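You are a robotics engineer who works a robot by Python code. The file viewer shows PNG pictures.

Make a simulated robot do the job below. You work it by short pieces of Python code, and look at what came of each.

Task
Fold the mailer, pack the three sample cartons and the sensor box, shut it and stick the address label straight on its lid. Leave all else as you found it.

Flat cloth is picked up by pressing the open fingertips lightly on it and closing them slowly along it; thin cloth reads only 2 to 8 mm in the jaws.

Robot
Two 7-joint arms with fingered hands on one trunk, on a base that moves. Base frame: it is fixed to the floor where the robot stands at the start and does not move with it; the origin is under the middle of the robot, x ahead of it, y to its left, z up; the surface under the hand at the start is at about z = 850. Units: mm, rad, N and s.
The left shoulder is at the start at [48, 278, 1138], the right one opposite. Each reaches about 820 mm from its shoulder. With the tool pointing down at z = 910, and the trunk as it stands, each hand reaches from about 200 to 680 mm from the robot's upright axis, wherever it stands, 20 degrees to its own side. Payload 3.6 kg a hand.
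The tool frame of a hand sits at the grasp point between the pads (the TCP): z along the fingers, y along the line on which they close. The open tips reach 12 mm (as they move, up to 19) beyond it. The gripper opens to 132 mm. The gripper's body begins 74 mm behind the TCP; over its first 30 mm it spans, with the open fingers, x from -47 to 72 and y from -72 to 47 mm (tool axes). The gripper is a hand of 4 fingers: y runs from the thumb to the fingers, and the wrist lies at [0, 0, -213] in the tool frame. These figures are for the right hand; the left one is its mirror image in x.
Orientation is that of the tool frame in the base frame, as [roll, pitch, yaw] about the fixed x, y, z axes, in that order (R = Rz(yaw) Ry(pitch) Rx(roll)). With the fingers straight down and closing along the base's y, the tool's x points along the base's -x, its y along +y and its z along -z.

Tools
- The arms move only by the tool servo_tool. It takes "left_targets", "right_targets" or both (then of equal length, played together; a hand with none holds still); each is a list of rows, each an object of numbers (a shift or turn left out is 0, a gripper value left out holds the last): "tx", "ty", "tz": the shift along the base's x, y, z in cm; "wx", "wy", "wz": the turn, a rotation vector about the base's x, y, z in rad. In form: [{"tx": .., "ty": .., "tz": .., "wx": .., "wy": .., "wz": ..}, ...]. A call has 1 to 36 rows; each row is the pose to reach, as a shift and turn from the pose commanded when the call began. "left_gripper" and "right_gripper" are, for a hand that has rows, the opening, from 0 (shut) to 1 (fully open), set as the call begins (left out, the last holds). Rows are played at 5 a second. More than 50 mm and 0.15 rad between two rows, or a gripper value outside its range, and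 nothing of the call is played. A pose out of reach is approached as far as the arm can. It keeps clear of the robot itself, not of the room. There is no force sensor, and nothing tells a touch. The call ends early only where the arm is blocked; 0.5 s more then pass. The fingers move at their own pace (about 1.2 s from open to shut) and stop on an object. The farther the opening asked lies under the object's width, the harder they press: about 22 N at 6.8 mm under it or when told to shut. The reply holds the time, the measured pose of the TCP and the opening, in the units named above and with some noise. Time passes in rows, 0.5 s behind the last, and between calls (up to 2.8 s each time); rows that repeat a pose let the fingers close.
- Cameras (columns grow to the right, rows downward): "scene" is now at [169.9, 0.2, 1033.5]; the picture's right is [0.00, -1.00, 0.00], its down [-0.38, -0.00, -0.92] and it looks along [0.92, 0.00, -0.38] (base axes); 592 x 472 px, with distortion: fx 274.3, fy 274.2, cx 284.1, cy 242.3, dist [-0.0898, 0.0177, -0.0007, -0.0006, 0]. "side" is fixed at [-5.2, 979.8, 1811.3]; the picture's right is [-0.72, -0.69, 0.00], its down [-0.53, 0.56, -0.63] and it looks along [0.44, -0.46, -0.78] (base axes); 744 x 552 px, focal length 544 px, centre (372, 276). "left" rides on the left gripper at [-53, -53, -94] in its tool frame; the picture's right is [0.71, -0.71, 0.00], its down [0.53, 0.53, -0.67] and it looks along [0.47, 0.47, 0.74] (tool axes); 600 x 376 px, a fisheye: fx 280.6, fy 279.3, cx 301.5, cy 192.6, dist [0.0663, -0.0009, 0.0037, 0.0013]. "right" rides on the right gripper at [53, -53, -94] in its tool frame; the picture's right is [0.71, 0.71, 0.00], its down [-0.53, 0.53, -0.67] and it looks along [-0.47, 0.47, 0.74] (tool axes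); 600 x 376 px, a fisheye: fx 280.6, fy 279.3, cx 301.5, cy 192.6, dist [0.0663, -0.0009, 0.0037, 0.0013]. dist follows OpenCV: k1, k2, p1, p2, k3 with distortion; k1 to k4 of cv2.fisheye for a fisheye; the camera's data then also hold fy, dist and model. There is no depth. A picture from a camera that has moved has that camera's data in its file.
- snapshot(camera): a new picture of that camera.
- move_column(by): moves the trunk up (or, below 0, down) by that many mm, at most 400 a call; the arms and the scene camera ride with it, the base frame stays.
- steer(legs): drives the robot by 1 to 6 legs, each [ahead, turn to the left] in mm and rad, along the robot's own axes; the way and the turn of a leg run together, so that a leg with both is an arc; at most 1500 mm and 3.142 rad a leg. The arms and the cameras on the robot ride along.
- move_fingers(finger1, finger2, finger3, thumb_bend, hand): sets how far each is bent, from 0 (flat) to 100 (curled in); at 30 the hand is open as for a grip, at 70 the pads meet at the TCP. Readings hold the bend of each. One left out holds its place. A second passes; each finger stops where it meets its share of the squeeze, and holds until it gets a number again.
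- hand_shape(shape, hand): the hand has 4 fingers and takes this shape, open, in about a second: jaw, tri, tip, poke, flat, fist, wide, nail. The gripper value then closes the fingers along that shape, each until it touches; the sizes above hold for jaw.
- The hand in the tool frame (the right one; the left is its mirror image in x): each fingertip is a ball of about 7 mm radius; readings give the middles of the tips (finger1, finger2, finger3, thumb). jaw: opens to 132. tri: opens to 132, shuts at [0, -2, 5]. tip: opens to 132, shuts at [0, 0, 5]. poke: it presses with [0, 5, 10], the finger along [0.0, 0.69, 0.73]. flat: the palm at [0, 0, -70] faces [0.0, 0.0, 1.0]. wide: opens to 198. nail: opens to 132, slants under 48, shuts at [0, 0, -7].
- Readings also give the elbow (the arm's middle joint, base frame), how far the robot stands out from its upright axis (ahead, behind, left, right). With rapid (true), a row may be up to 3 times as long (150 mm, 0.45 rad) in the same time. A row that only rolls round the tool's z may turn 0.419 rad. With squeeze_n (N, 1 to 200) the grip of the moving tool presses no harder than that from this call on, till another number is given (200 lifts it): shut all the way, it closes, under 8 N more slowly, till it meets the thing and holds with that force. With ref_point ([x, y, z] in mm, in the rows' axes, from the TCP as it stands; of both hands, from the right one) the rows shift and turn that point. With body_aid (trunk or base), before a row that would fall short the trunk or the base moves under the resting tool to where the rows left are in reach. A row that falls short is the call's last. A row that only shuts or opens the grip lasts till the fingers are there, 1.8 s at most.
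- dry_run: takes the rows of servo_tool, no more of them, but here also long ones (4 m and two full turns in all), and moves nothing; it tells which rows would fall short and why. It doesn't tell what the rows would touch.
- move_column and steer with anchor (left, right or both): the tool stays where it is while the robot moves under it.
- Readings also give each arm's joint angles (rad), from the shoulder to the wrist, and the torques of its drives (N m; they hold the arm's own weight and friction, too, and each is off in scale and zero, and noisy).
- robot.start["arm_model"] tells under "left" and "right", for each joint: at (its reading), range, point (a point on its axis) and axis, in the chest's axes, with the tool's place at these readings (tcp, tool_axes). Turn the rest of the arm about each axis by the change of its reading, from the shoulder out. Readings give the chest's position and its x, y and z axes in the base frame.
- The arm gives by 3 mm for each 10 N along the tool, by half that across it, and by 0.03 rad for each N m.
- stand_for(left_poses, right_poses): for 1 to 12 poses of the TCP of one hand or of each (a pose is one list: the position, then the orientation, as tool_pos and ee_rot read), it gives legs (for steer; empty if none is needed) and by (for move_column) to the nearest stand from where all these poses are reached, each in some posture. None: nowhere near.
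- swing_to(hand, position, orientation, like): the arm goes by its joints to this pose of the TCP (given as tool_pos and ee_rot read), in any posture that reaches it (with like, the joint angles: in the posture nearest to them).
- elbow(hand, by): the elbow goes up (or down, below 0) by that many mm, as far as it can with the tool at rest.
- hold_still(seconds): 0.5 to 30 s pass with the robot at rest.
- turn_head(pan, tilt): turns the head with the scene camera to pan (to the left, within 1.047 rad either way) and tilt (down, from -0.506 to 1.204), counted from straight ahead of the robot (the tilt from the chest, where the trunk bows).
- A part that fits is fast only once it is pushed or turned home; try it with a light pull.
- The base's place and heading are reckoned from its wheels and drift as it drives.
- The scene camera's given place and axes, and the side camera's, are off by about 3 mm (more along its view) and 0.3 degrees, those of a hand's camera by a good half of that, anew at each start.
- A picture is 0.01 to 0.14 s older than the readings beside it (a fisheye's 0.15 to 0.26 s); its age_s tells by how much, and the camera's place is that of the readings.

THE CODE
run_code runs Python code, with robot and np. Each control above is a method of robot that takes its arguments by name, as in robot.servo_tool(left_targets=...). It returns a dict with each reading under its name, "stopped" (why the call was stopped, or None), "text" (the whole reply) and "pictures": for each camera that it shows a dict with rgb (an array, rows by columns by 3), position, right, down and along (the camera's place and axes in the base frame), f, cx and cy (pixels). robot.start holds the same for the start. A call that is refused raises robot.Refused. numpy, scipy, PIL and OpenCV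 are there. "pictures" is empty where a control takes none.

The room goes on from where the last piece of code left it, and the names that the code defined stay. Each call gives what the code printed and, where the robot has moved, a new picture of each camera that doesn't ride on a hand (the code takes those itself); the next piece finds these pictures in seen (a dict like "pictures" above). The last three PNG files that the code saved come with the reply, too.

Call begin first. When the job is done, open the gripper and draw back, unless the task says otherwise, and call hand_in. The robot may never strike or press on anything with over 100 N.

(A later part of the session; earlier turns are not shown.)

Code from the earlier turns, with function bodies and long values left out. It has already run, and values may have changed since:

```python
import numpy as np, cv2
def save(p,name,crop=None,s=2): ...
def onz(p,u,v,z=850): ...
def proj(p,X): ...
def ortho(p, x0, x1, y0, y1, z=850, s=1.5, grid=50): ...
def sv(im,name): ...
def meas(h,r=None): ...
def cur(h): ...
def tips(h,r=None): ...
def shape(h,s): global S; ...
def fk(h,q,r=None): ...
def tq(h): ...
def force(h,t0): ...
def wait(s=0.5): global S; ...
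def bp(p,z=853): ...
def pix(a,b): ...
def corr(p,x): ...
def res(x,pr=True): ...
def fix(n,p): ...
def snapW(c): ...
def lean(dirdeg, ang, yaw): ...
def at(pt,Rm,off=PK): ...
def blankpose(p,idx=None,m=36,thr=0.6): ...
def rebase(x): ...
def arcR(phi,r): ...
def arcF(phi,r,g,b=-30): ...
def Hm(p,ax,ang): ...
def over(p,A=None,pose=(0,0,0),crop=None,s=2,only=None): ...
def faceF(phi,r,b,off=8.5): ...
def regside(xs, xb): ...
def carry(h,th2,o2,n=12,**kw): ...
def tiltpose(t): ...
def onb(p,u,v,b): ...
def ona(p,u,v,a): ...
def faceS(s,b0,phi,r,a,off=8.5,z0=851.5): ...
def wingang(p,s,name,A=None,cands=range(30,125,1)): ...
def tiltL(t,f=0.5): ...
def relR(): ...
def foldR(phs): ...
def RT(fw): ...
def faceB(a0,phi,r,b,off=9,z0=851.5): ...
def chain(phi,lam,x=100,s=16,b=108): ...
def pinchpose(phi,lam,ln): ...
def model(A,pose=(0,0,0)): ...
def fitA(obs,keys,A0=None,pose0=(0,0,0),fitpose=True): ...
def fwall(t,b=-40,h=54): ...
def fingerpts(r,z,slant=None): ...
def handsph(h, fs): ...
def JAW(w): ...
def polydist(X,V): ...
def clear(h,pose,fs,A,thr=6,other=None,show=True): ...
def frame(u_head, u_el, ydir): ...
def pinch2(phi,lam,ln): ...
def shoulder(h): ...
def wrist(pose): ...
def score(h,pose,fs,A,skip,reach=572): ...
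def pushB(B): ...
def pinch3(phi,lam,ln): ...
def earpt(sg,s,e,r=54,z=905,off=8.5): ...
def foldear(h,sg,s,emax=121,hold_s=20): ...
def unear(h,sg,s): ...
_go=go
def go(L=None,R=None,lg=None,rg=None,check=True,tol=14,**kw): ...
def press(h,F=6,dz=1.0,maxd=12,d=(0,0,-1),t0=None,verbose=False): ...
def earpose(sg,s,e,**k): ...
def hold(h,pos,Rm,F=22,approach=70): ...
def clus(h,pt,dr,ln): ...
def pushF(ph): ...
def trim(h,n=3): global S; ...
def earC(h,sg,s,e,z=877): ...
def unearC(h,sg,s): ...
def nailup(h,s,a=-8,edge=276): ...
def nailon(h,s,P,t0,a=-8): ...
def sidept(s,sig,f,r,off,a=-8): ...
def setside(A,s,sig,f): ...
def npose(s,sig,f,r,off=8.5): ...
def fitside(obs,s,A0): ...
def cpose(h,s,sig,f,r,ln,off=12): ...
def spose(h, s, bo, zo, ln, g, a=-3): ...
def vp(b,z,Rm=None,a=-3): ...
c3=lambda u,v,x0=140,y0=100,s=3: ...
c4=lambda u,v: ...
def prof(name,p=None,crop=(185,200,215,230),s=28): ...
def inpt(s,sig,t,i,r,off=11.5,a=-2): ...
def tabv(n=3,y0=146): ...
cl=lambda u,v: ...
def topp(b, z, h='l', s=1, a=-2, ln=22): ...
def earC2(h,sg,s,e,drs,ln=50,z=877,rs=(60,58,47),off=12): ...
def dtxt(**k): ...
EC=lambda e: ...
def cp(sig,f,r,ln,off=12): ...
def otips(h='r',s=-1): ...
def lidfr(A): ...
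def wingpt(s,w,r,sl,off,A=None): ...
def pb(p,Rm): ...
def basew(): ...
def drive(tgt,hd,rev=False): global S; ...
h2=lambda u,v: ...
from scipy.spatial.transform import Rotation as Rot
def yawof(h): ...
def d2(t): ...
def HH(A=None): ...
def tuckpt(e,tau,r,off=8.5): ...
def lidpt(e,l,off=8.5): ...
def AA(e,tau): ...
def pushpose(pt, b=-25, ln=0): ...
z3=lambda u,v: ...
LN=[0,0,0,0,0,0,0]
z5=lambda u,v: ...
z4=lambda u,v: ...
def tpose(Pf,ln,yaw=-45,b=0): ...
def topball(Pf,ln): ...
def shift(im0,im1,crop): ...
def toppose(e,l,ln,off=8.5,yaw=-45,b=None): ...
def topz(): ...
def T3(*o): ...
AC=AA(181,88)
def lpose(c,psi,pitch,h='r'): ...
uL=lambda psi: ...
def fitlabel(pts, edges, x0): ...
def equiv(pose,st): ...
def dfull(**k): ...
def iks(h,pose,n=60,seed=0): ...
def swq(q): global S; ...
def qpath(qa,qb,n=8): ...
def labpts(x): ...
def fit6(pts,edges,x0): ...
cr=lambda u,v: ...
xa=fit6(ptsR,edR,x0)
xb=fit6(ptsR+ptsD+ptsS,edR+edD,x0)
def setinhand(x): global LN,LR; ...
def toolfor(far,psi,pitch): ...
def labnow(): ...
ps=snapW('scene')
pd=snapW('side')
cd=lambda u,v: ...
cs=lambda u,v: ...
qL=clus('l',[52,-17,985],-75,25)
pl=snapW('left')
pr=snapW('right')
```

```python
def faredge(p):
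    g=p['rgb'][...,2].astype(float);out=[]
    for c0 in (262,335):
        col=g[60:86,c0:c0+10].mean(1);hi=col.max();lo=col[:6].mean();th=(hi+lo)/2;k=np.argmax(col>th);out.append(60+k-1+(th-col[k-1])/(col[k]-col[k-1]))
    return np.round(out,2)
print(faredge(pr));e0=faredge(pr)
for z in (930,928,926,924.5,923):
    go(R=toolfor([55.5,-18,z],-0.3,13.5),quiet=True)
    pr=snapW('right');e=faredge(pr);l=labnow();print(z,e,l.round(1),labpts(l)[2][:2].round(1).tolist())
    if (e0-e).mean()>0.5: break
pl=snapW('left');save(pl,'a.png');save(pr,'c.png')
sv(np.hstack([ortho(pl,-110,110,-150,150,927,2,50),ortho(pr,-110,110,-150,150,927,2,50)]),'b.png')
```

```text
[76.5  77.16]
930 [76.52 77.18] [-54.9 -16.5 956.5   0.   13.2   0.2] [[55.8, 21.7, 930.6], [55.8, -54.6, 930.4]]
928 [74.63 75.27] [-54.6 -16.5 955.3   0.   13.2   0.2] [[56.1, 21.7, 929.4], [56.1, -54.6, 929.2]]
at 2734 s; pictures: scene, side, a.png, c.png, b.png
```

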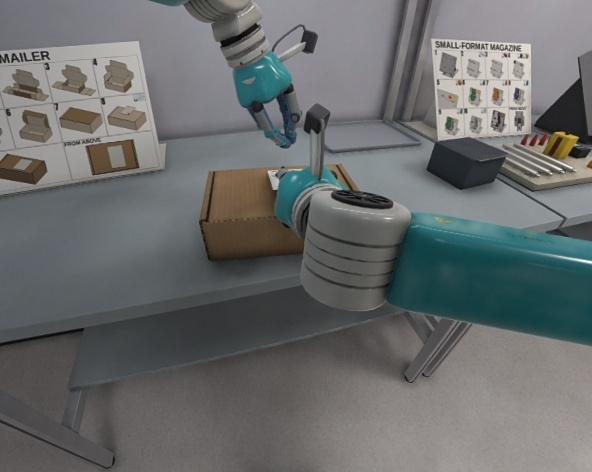

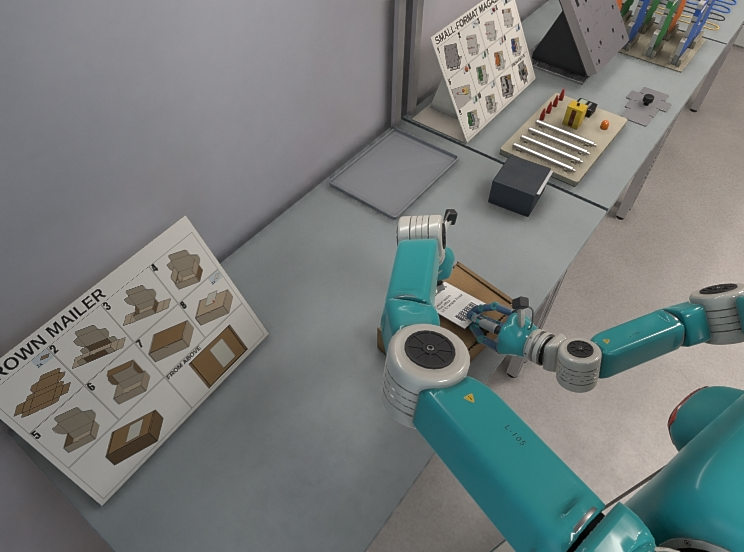

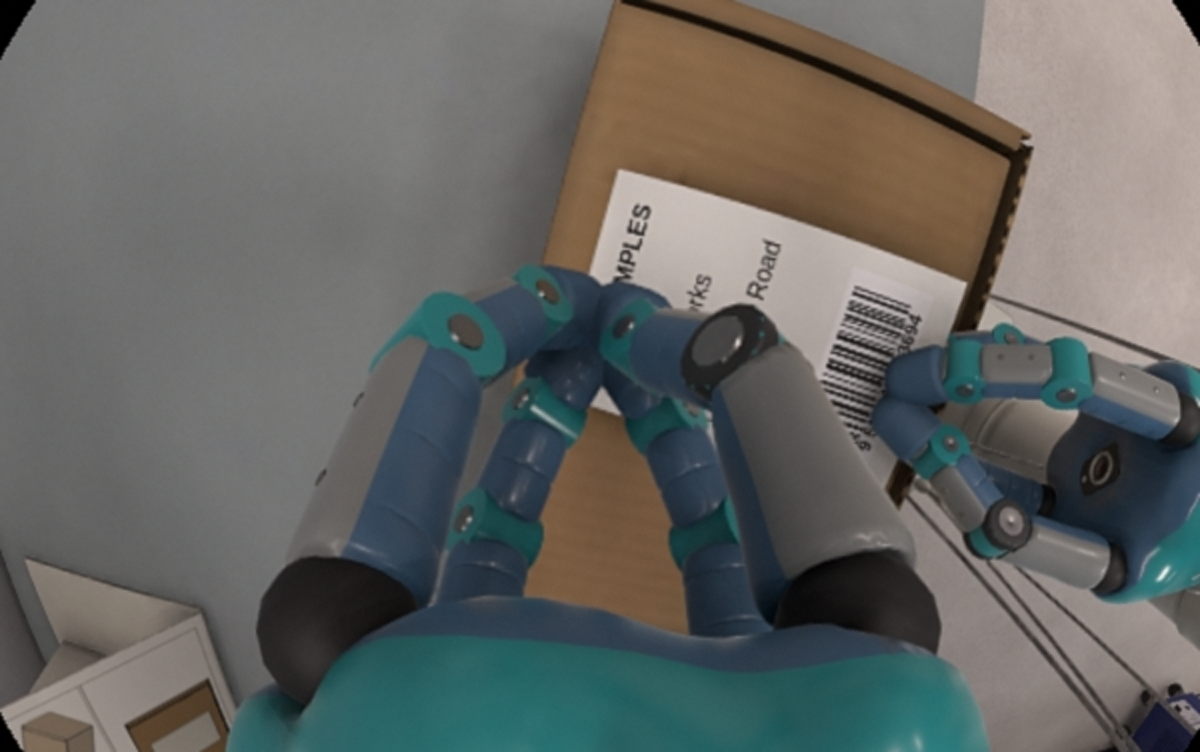

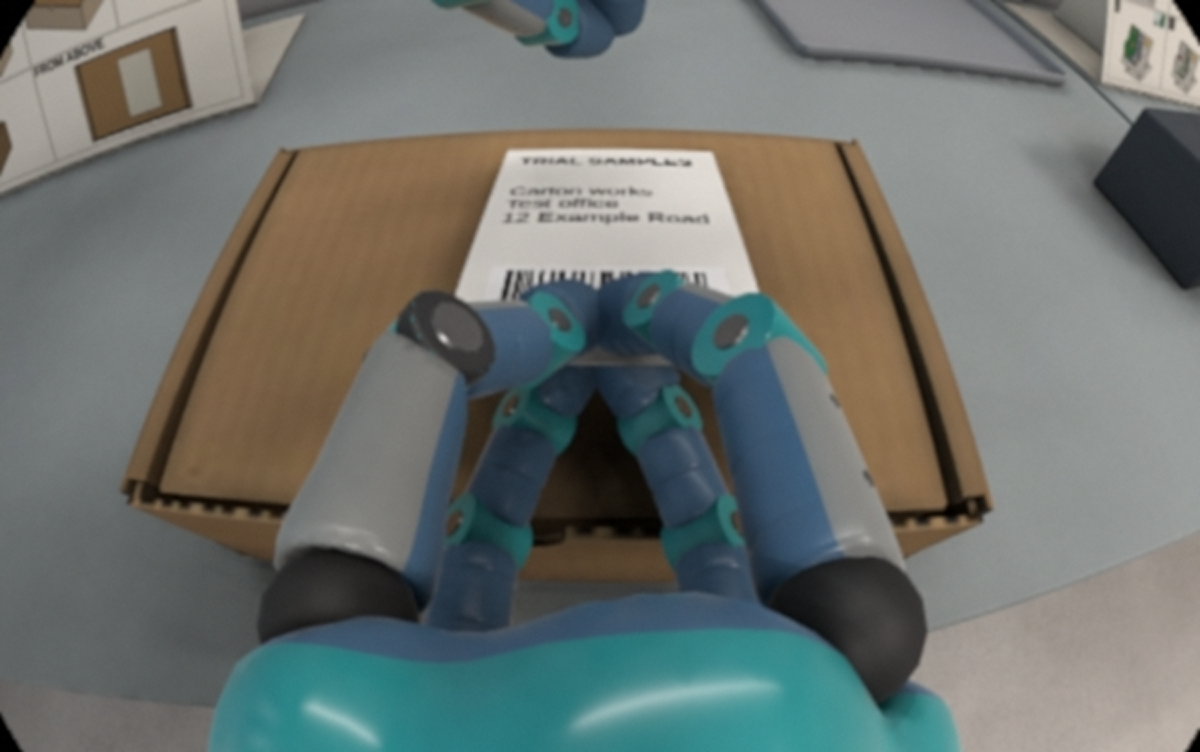

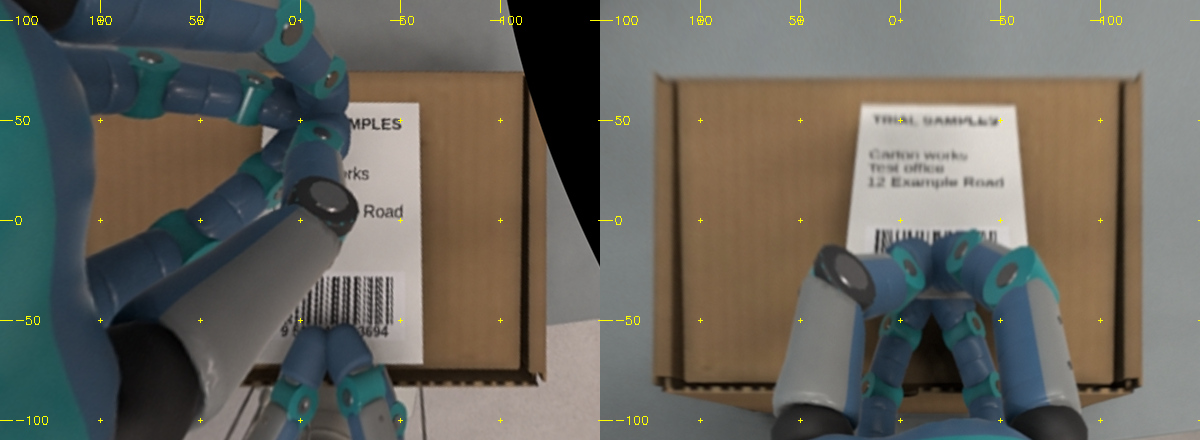

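```python
def edgefit(p,z,axis,pos,rng,w=5,kind='step',n=12,ch=2):
    # edge along `axis` ('a' or 'b') near cross-coordinate pos, over range rng; returns angle (deg, ccw) and offset
    out=[]
    for t in np.linspace(*rng,n):
        s_=np.arange(pos-w,pos+w,0.1);prof=0
        for dt in (-1,-.5,0,.5,1):
            zz=z(t+dt) if callable(z) else z
            P=np.stack([np.full_like(s_,t+dt),s_,np.full_like(s_,zz)],1) if axis=='a' else np.stack([s_,np.full_like(s_,t+dt),np.full_like(s_,zz)],1)
            uv=proj(p,P).astype(np.float32);prof=prof+cv2.remap(p['rgb'][...,ch].astype(np.float32),uv[None,:,0],uv[None,:,1],cv2.INTER_CUBIC)[0]
        if kind=='step': g=np.abs(np.gradient(prof))
        else: g=prof.max()-prof
        g=np.clip(g-0.6*g.max(),0,None);out.append((t,(g*s_).sum()/g.sum()))
    o=np.array(out);k=np.polyfit(o[:,0],o[:,1],1);res=np.std(o[:,1]-np.polyval(k,o[:,0]))
    return round(float(np.degrees(np.arctan(k[0]))*(1 if axis=='a' else -1)),2),round(float(o[:,1].mean()),1),round(float(res),2)
print(pl['position'])
print('L cam: groove R',edgefit(pl,926,'a',-112,(-60,40),kind='dark',ch=0),'back',edgefit(pl,927,'b',74,(-105,-35)),'label far',edgefit(pl,927.5,'b',58.5,(-55,-30)),'label right',edgefit(pl,lambda a:927.5+(58.5-a)*np.tan(np.radians(12.7)),'a',-59,(-45,52)))
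print('R cam: groove R',edgefit(pr,926,'a',-111,(-60,60),kind='dark',ch=0),'L',edgefit(pr,926,'a',113,(-60,60),kind='dark',ch=0),'back',edgefit(pr,927,'b',71,(-105,105)),'label far',edgefit(pr,927.5,'b',57.5,(-52,14)))
zz=lambda a:927.5+(57.5-a)*np.tan(np.radians(13.2))
print('   label L',edgefit(pr,zz,'a',20,(-15,50)),'R',edgefit(pr,zz,'a',-57,(-15,50)))
```

```text
[  59.44  -43.25 1107.4 ]
L cam: groove R (-0.46, -112.7, 0.02) back (-0.32, 74.9, 0.09) label far (-0.26, 58.9, 0.05) label right (-0.31, -59.0, 0.04)
R cam: groove R (-0.72, -110.5, 0.02) L (0.8, 112.8, 0.05) back (0.13, 71.4, 0.14) label far (-0.48, 56.9, 0.09)
   label L (-0.15, 19.4, 0.03) R (-0.65, -56.7, 0.04)
at 2734 s; pictures: none, as the robot has not moved
```

```python
go(L=clus('l',[56,-20.5,950],-75,25),step=12)
print(tips('l'))
go(L=clus('l',[56,-20.5,944],-75,25),quiet=True)
tL0=tq('l')
f=press('l',F=3.5,dz=1.0,maxd=10,t0=tL0,verbose=True)
print(tips('l'))
pl=snapW('left');pr=snapW('right');save(pl,'a.png');save(pr,'c.png')
```

```text
l [ 55.  -18.2 954.9] err [-0.4  0.3  0.4] rerr [-0.   0.2  0.2] w 0.0 q [ 1.4   0.3  -1.47  0.74 -1.31  0.92 -1.31]
[[ 61.63 -23.01 952.23]
 [ 58.18 -17.68 947.98]
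 [ 49.65 -17.28 947.45]
 [ 54.28 -22.69 951.87]]
   [ 55.45 -18.46 947.53] [-0.01  0.49 -0.63] [ 0.35 -0.16 -0.25]
   [ 55.45 -18.46 946.53] [ 0.92 -0.58 -0.03] [ 0.52 -0.93 -1.06]
   [ 55.45 -18.46 945.53] [ 0.83 -0.69  0.97] [ 0.54 -0.83 -0.87]
   [ 55.45 -18.46 944.53] [0.19 0.29 1.07] [ 0.49 -0.42 -0.73]
   [ 55.45 -18.46 943.53] [ 1.72 -0.56  0.57] [ 0.52 -0.4  -0.46]
   [ 55.45 -18.46 942.53] [ 1.12 -0.38 -0.03] [ 0.54 -0.26 -0.37]
   [ 55.45 -18.46 941.53] [ 1.12 -0.48  0.87] [ 1.06 -0.82  1.12]
   [ 55.45 -18.46 940.53] [ 1.12 -0.48  1.67] [0.62 0.03 4.2 ]
press l at [ 55.45 -18.46 940.53] meas [ 56.57 -18.94 942.2 ] F [0.62 0.03 4.2 ]
[[ 63.15 -23.77 939.54]
 [ 59.72 -18.44 935.29]
 [ 51.18 -18.03 934.74]
 [ 55.8  -23.44 939.17]]
at 2742 s; pictures: scene, side, a.png, c.png
```

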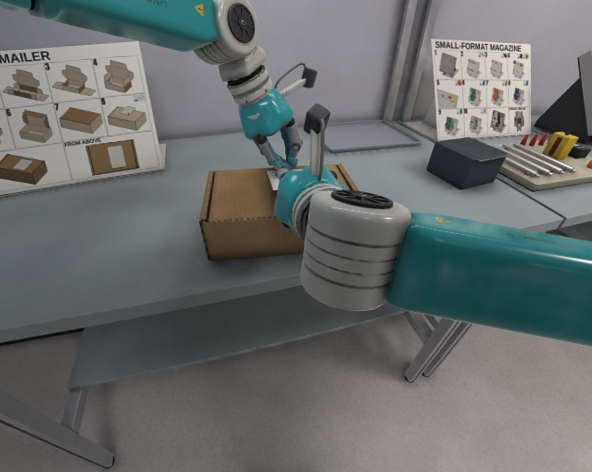

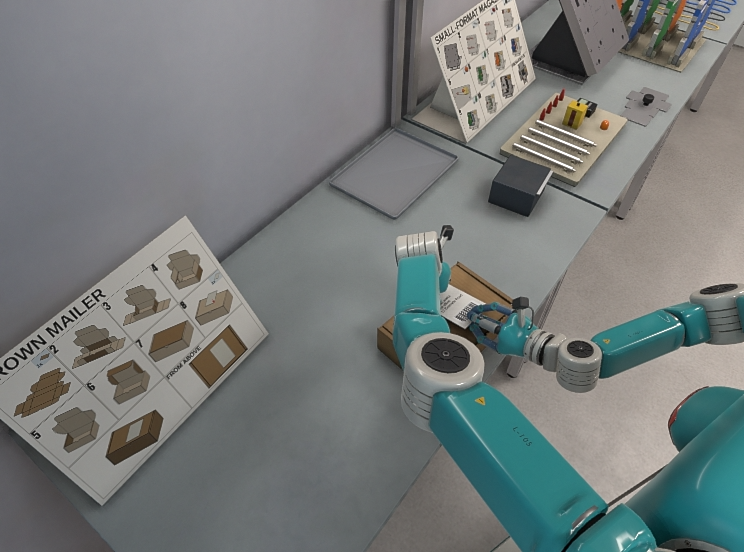

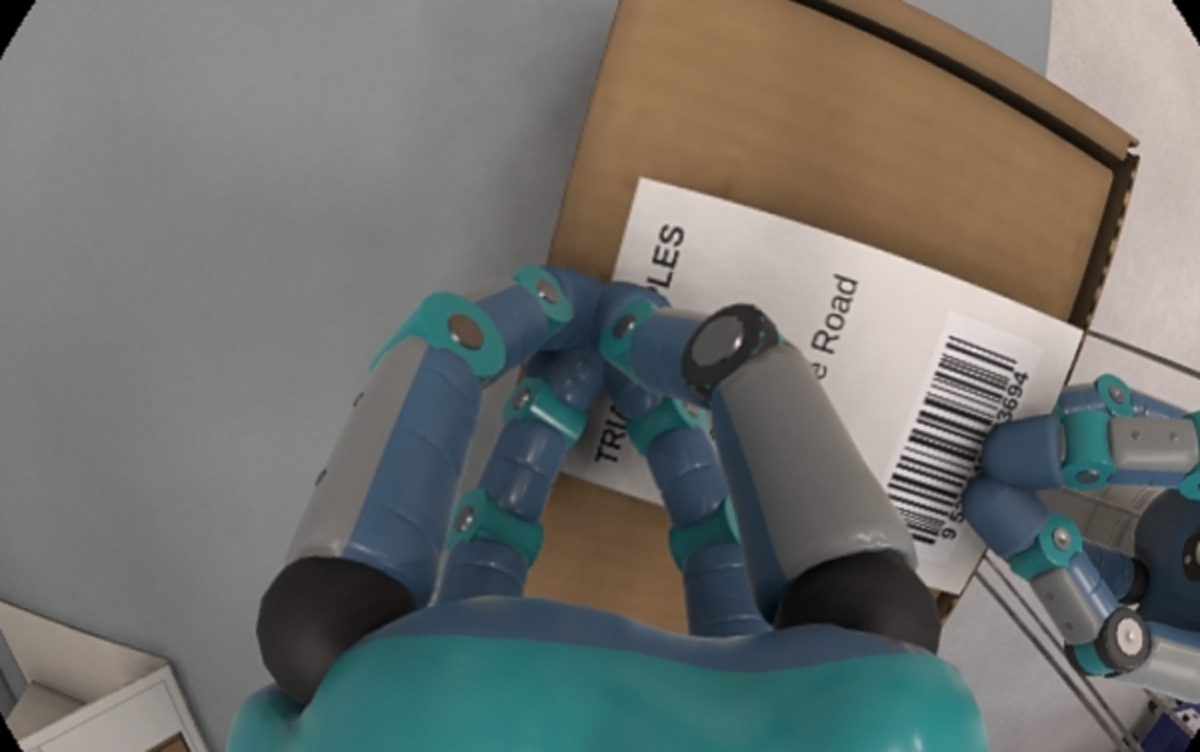

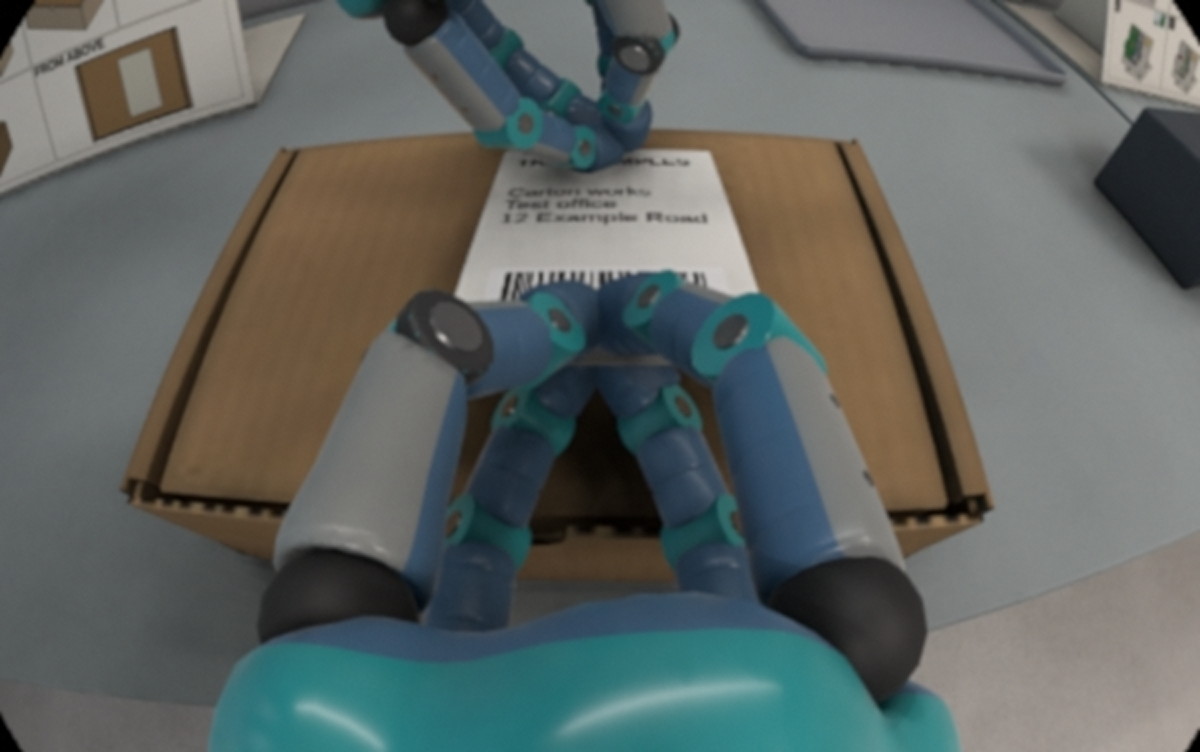

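```python
_go(L=(cur('l')[0]+[0,0,-1],None),quiet=True);print(force('l',tL0))
go(R=cur('r'),rg=0.08,hold=4)
print(force('l',tL0),tips('r'))
pl=snapW('left');pr=snapW('right');save(pl,'a.png');save(pr,'c.png')
```

```text
[ 0.63 -0.11  5.55]
  r [-51.7 -17.  953.6] err [0.1 1.  1.1] rerr [ 0.2 -0.3  0.3] w 8.3 q [ 0.68  0.25 -1.21  1.64 -0.52 -1.2  -2.49]
[0.45 0.15 5.64] [[-44.38 -23.39 959.08]
 [-49.22 -25.03 944.35]
 [-49.51  -9.48 945.03]
 [-44.69  -9.96 959.29]]
at 2744 s; pictures: scene, side, a.png, c.png
```

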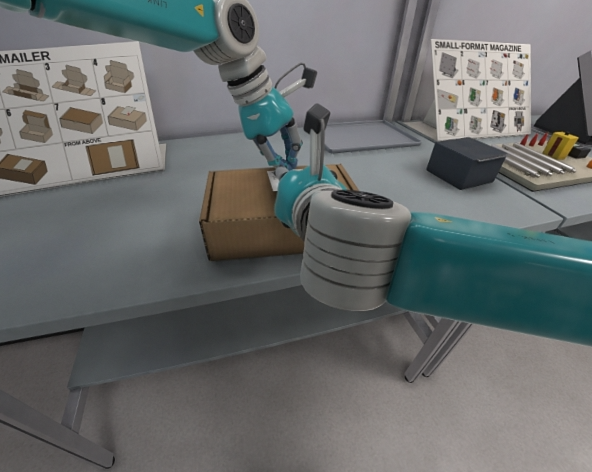

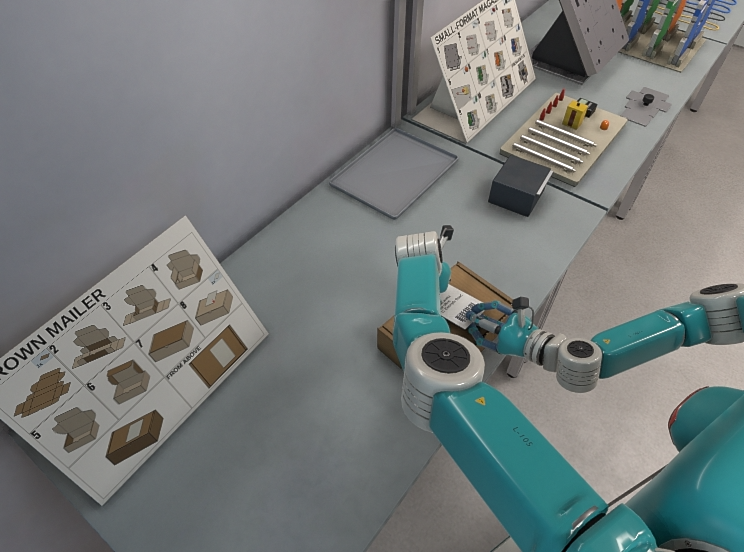

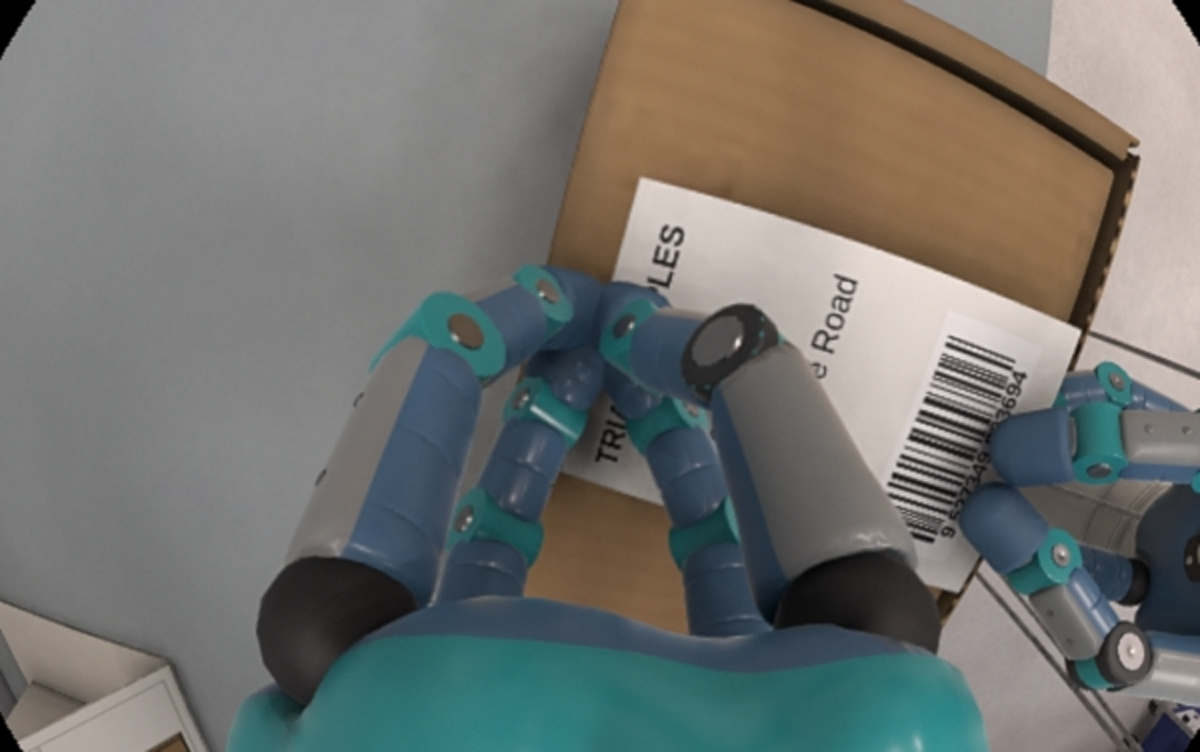

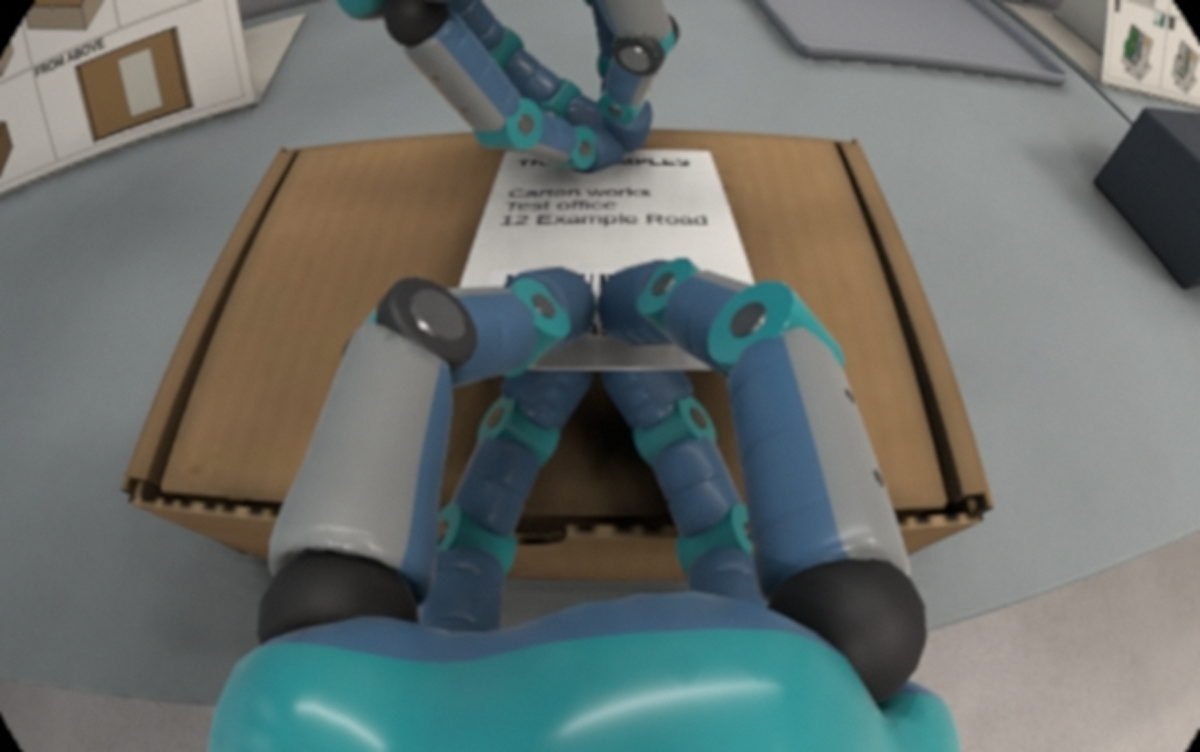

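```python
p,Rm=cur('r')
go(R=[(p+[-8,0,-2],Rm),(p+[-20,0,-3],Rm)],step=1.5)
print(force('l',tL0))
pl=snapW('left');pr=snapW('right');save(pl,'a.png');save(pr,'c.png')
sv(np.hstack([ortho(pl,-110,110,-150,150,926.5,2,50),ortho(pr,-110,110,-150,150,926.5,2,50)]),'b.png')
```

```text
r [-71.1 -17.6 948.9] err [ 0.7  0.4 -0.6] rerr [ 0.2 -0.4  0.3] w 11.2 q [ 0.65  0.27 -1.23  1.7  -0.55 -1.24 -2.49]
[0.01 0.67 5.15]
at 2748 s; pictures: scene, side, a.png, c.png, b.png
```

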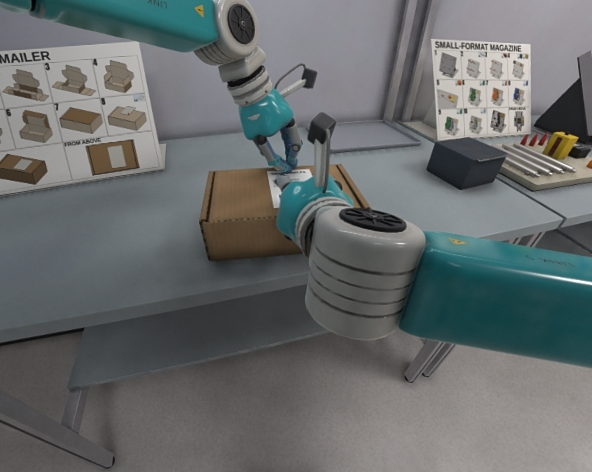

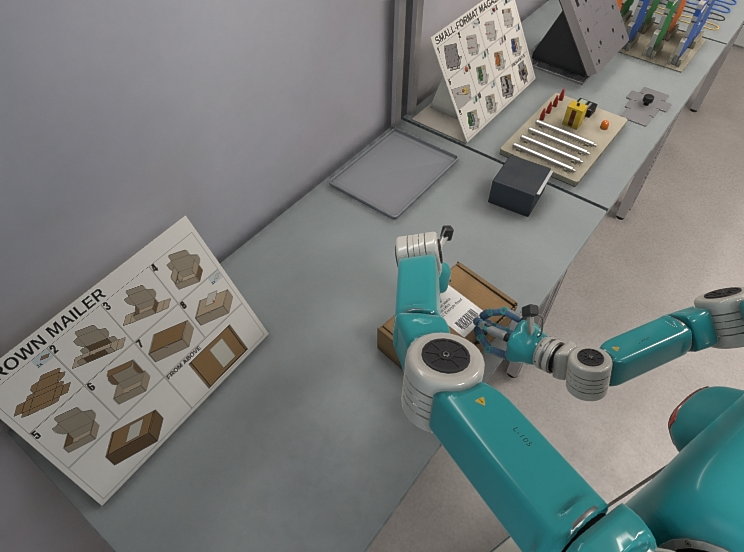

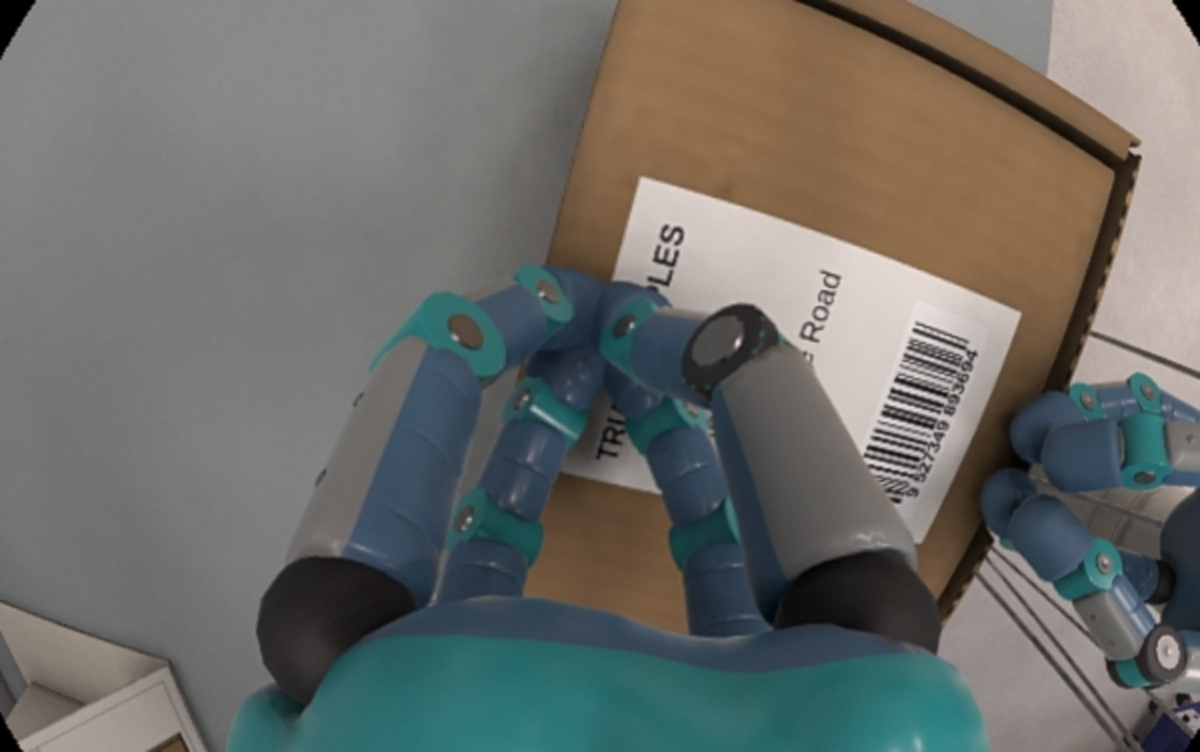

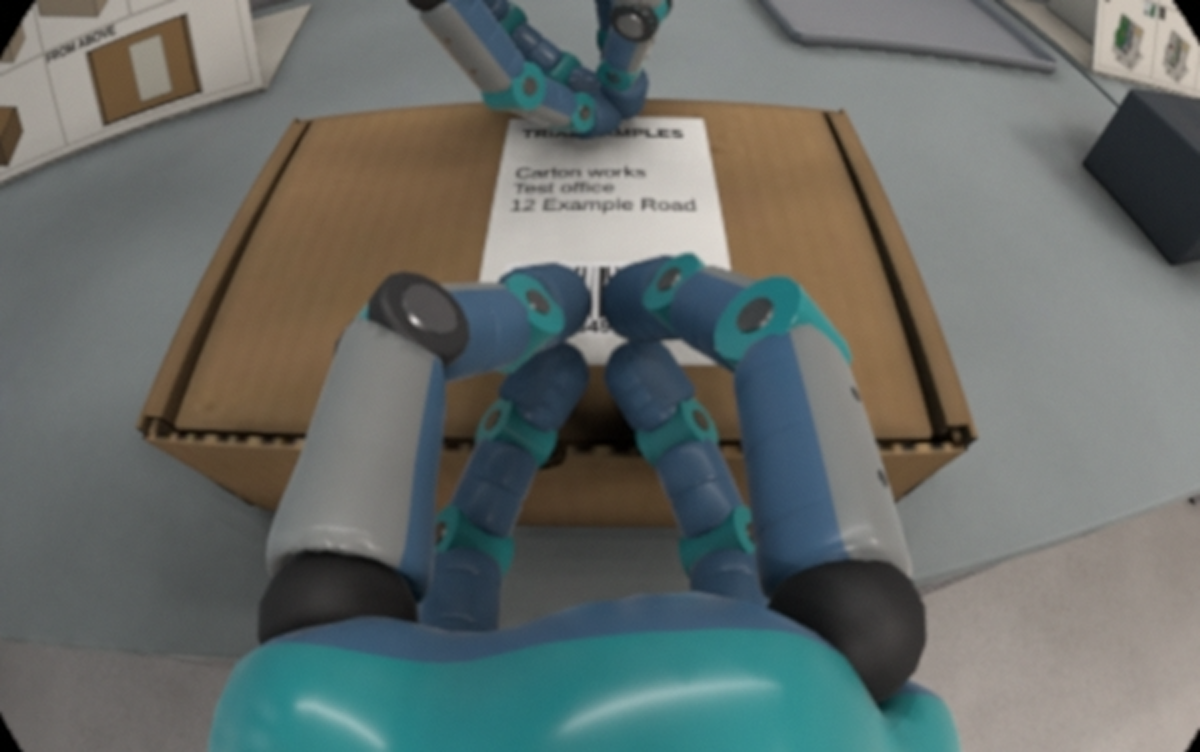

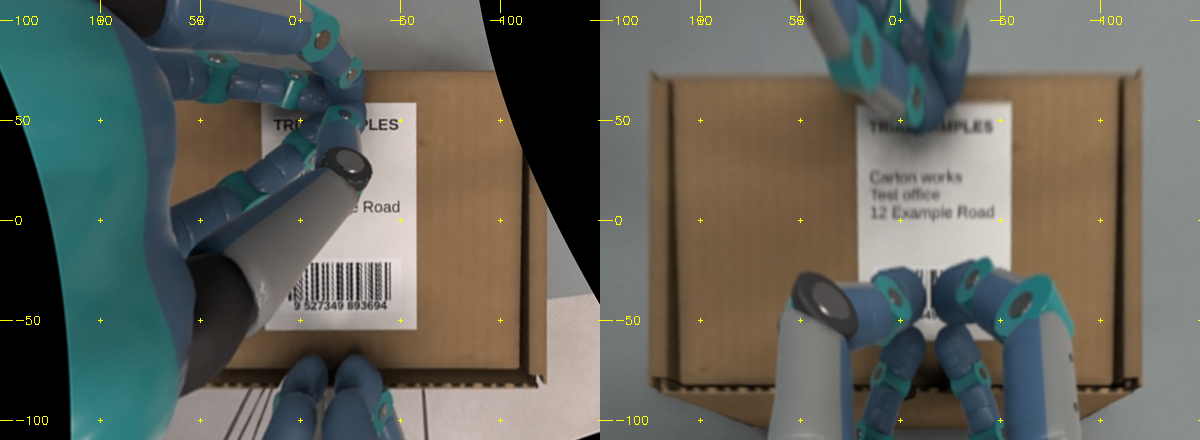

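```python
print('groove',edgefit(pl,926,'a',-113,(-60,0),kind='dark',ch=0),'label right',edgefit(pl,926.5,'a',-58,(-50,52)))
print(clear('r',lpose([-25,-18,938],0,45),JAW(0),AC,thr=30,other=('l',cur('l'),JAW(0))))
p,Rm=cur('r')
go(R=[(p+[-15,0,25],Rm)],step=10,quiet=True)
go(R=[lpose([-70,-18,980],0,35),lpose([-25,-17,955],0,45)],rg=0,step=10,squeeze_n=20)
print(tips('r'))
go(R=lpose([-25,-17,941],0,45),quiet=True)
f=press('r',F=9,dz=1.2,maxd=12,verbose=True);print(tips('r'))
wait(1.5)
pl=snapW('left');pr=snapW('right');save(pl,'a.png');save(pr,'c.png')
```

```text
groove (-0.5, -112.1, 0.04) label right (0.15, -58.0, 0.02)
    {'f2tip/lid': 1.9, 'f3tip/lid': 1.9, 'f3/lid': 3.9, 'f2/lid': 3.9, 'thtip/lid': 8.7, 'f1tip/lid': 8.7, 'f3/tuck': 17.6, 'f2/tuck': 17.6, 'f3/F': 19.5, 'f2/F': 19.5, 'f1/lid': 21.9, 'th/lid': 21.9, 'th/hand': 27.9, 'thtip/hand': 28.7, 'f2tip/tuck': 28.9, 'f3tip/tuck': 28.9}
{'f3/F': 19.5, 'f2/F': 19.5, 'f3/lid': 3.9, 'f1/lid': 21.9, 'thtip/lid': 8.7, 'f2tip/lid': 1.9, 'f2/lid': 3.9, 'f3tip/lid': 1.9, 'f1tip/lid': 8.7, 'th/lid': 21.9, 'f3/tuck': 17.6, 'f2tip/tuck': 28.9, 'f2/tuck': 17.6, 'f3tip/tuck': 28.9, 'thtip/hand': 28.7, 'th/hand': 27.9}
  r [-26.1 -16.6 959. ] err [2.4 0.4 0.5] rerr [ 0.2 -0.   0.3] w 0.3 q [ 0.96  0.25 -1.11  1.56  0.24 -1.35 -2.72]
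[[-19.21 -20.87 957.98]
 [-25.45 -19.9  953.01]
 [-24.42 -12.04 952.28]
 [-19.35 -12.46 957.21]]
   [-28.54 -17.   943.34] [ 1.79  0.48 -1.54] [-1.66 -0.69  1.13]
   [-28.54 -17.   942.14] [ 1.19  0.26 -0.34] [ 1.18  0.75 -1.94]
   [-28.54 -17.   940.94] [ 2.21 -0.3  -0.94] [-0.8  -0.76  0.16]
   [-28.54 -17.   939.74] [ 1.91 -0.11 -0.14] [-1.09 -0.15  1.93]
   [-28.54 -17.   938.54] [1.19 0.36 2.06] [-1.98  1.05  3.88]
   [-28.54 -17.   937.34] [1.09 0.46 3.06] [-2.76 -0.47  5.86]
   [-28.54 -17.   936.14] [1.18 0.66 4.06] [-5.32 -2.09  9.29]
press r at [-28.54 -17.   936.14] meas [-27.36 -16.34 940.2 ] F [-5.32 -2.09  9.29]
[[-20.42 -20.61 939.21]
 [-26.63 -19.63 934.22]
 [-25.6  -11.77 933.49]
 [-20.56 -12.19 938.44]]
at 2757 s; pictures: scene, side, a.png, c.png
```

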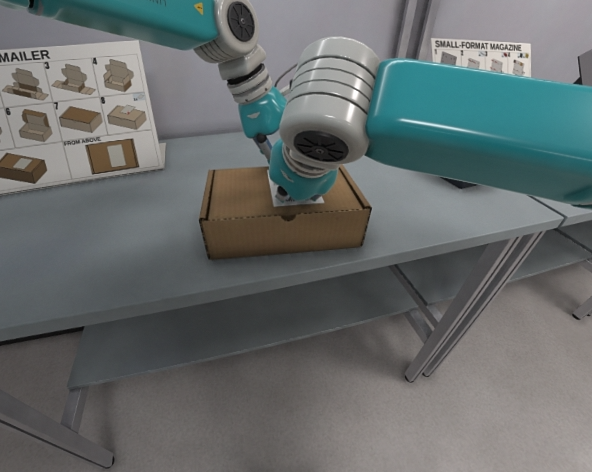

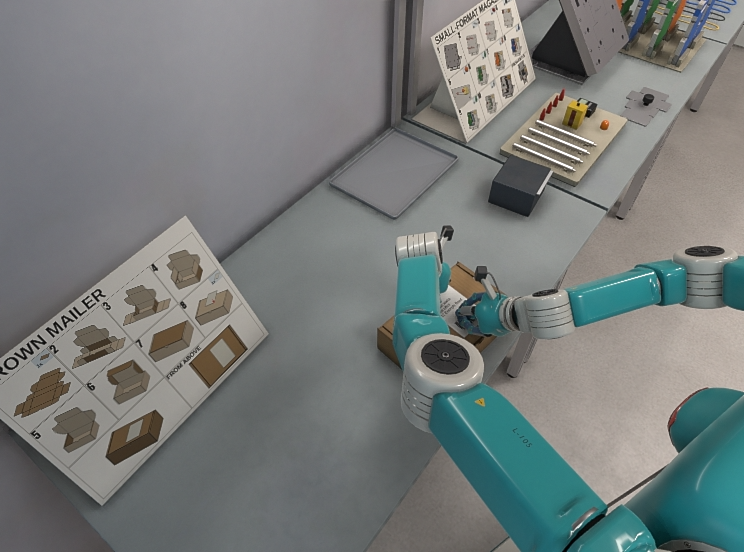

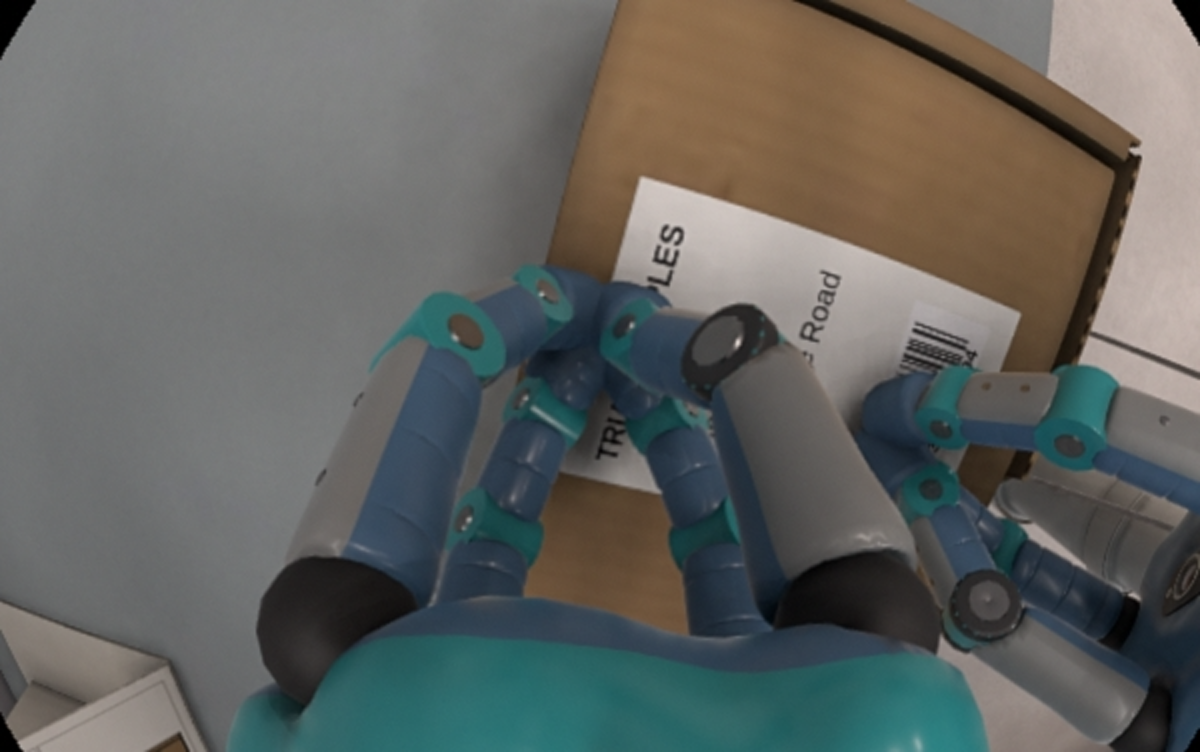

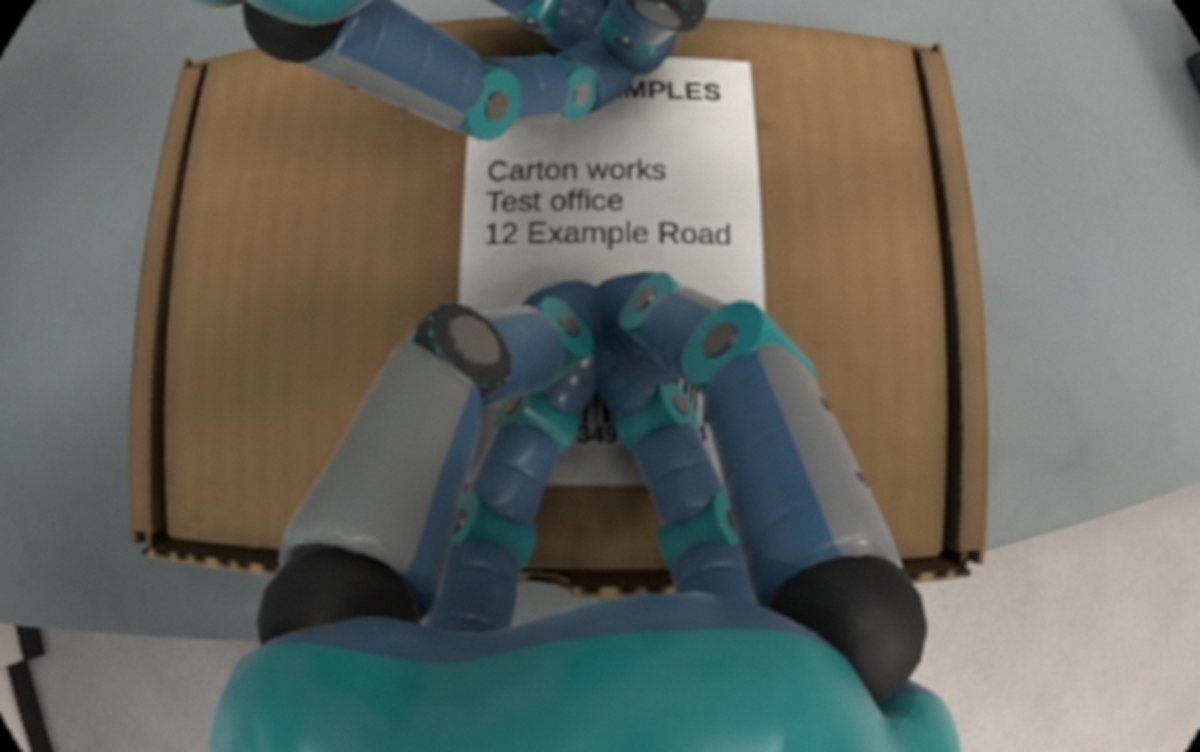

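```python
p,Rm=cur('r')
go(R=[(p+[0,0,30],Rm),lpose([-70,-200,1030],0,45)],step=20)
pL,RL=cur('l')
go(L=(pL+[0,0,18],RL),step=6,quiet=True)
log=[]
for a,bs in ((46,(-20,-46,8)),(23,(8,-20,-46)),(0,(-46,-20,8)),(-22,(8,-20,-46)),(-42,(-46,-20,8))):
    for b in bs:
        zc=933-(56-a)*0.016
        go(L=clus('l',[a,b-2,zc+16],-75,25),step=15,quiet=True);t0=tq('l')
        go(L=[clus('l',[a,b-2,zc+6],-75,25),clus('l',[a,b-2,zc+3],-75,25),clus('l',[a,b-2,zc],-75,25)],step=10,hold=4,quiet=True)
        f=force('l',t0);log.append((a,b,round(f[2],1),round(tips('l')[:,2].min()-7,1)))
        go(L=clus('l',[a,b-2,zc+16],-75,25),step=8,quiet=True)
        if f[2]>20: raise RuntimeError(str(log))
print(log)
go(L=clus('l',[0,60,1020],-75,25),step=20)
pl=snapW('left');ps=snapW('scene');save(pl,'a.png')
sv(np.hstack([ortho(pl,-110,110,-150,150,926.5,2,50),ortho(ps,-110,110,-150,150,926.5,2,50)]),'b.png')
```

```text
r [ -72.4 -199.9 1034. ] err [1.2 0.1 0.5] rerr [ 0.3 -0.   0.2] w 0.3 q [ 0.96  0.91 -1.06  2.07  0.55 -1.27 -2.73]
[(46, -20, np.float64(7.4), np.float64(927.2)), (46, -46, np.float64(7.0), np.float64(926.7)), (46, 8, np.float64(7.0), np.float64(926.8)), (23, 8, np.float64(6.8), np.float64(925.9)), (23, -20, np.float64(7.2), np.float64(925.8)), (23, -46, np.float64(7.3), np.float64(925.9)), (0, -46, np.float64(6.5), np.float64(925.3)), (0, -20, np.float64(6.3), np.float64(925.9)), (0, 8, np.float64(5.5), np.float64(925.5)), (-22, 8, np.float64(4.2), np.float64(924.4)), (-22, -20, np.float64(5.4), np.float64(924.6)), (-22, -46, np.float64(6.0), np.float64(925.6)), (-42, -46, np.float64(5.8), np.float64(924.5)), (-42, -20, np.float64(3.8), np.float64(924.4)), (-42, 8, np.float64(3.2), np.float64(924.6))]
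  l [  -3.1   63.3 1024.2] err [-2.6  1.2 -0.3] rerr [-0.1  0.3  0.2] w 0.0 q [ 1.49  0.77 -1.55  1.48 -1.4   0.86 -0.96]
at 2811 s; pictures: scene, side, a.png, b.png
```

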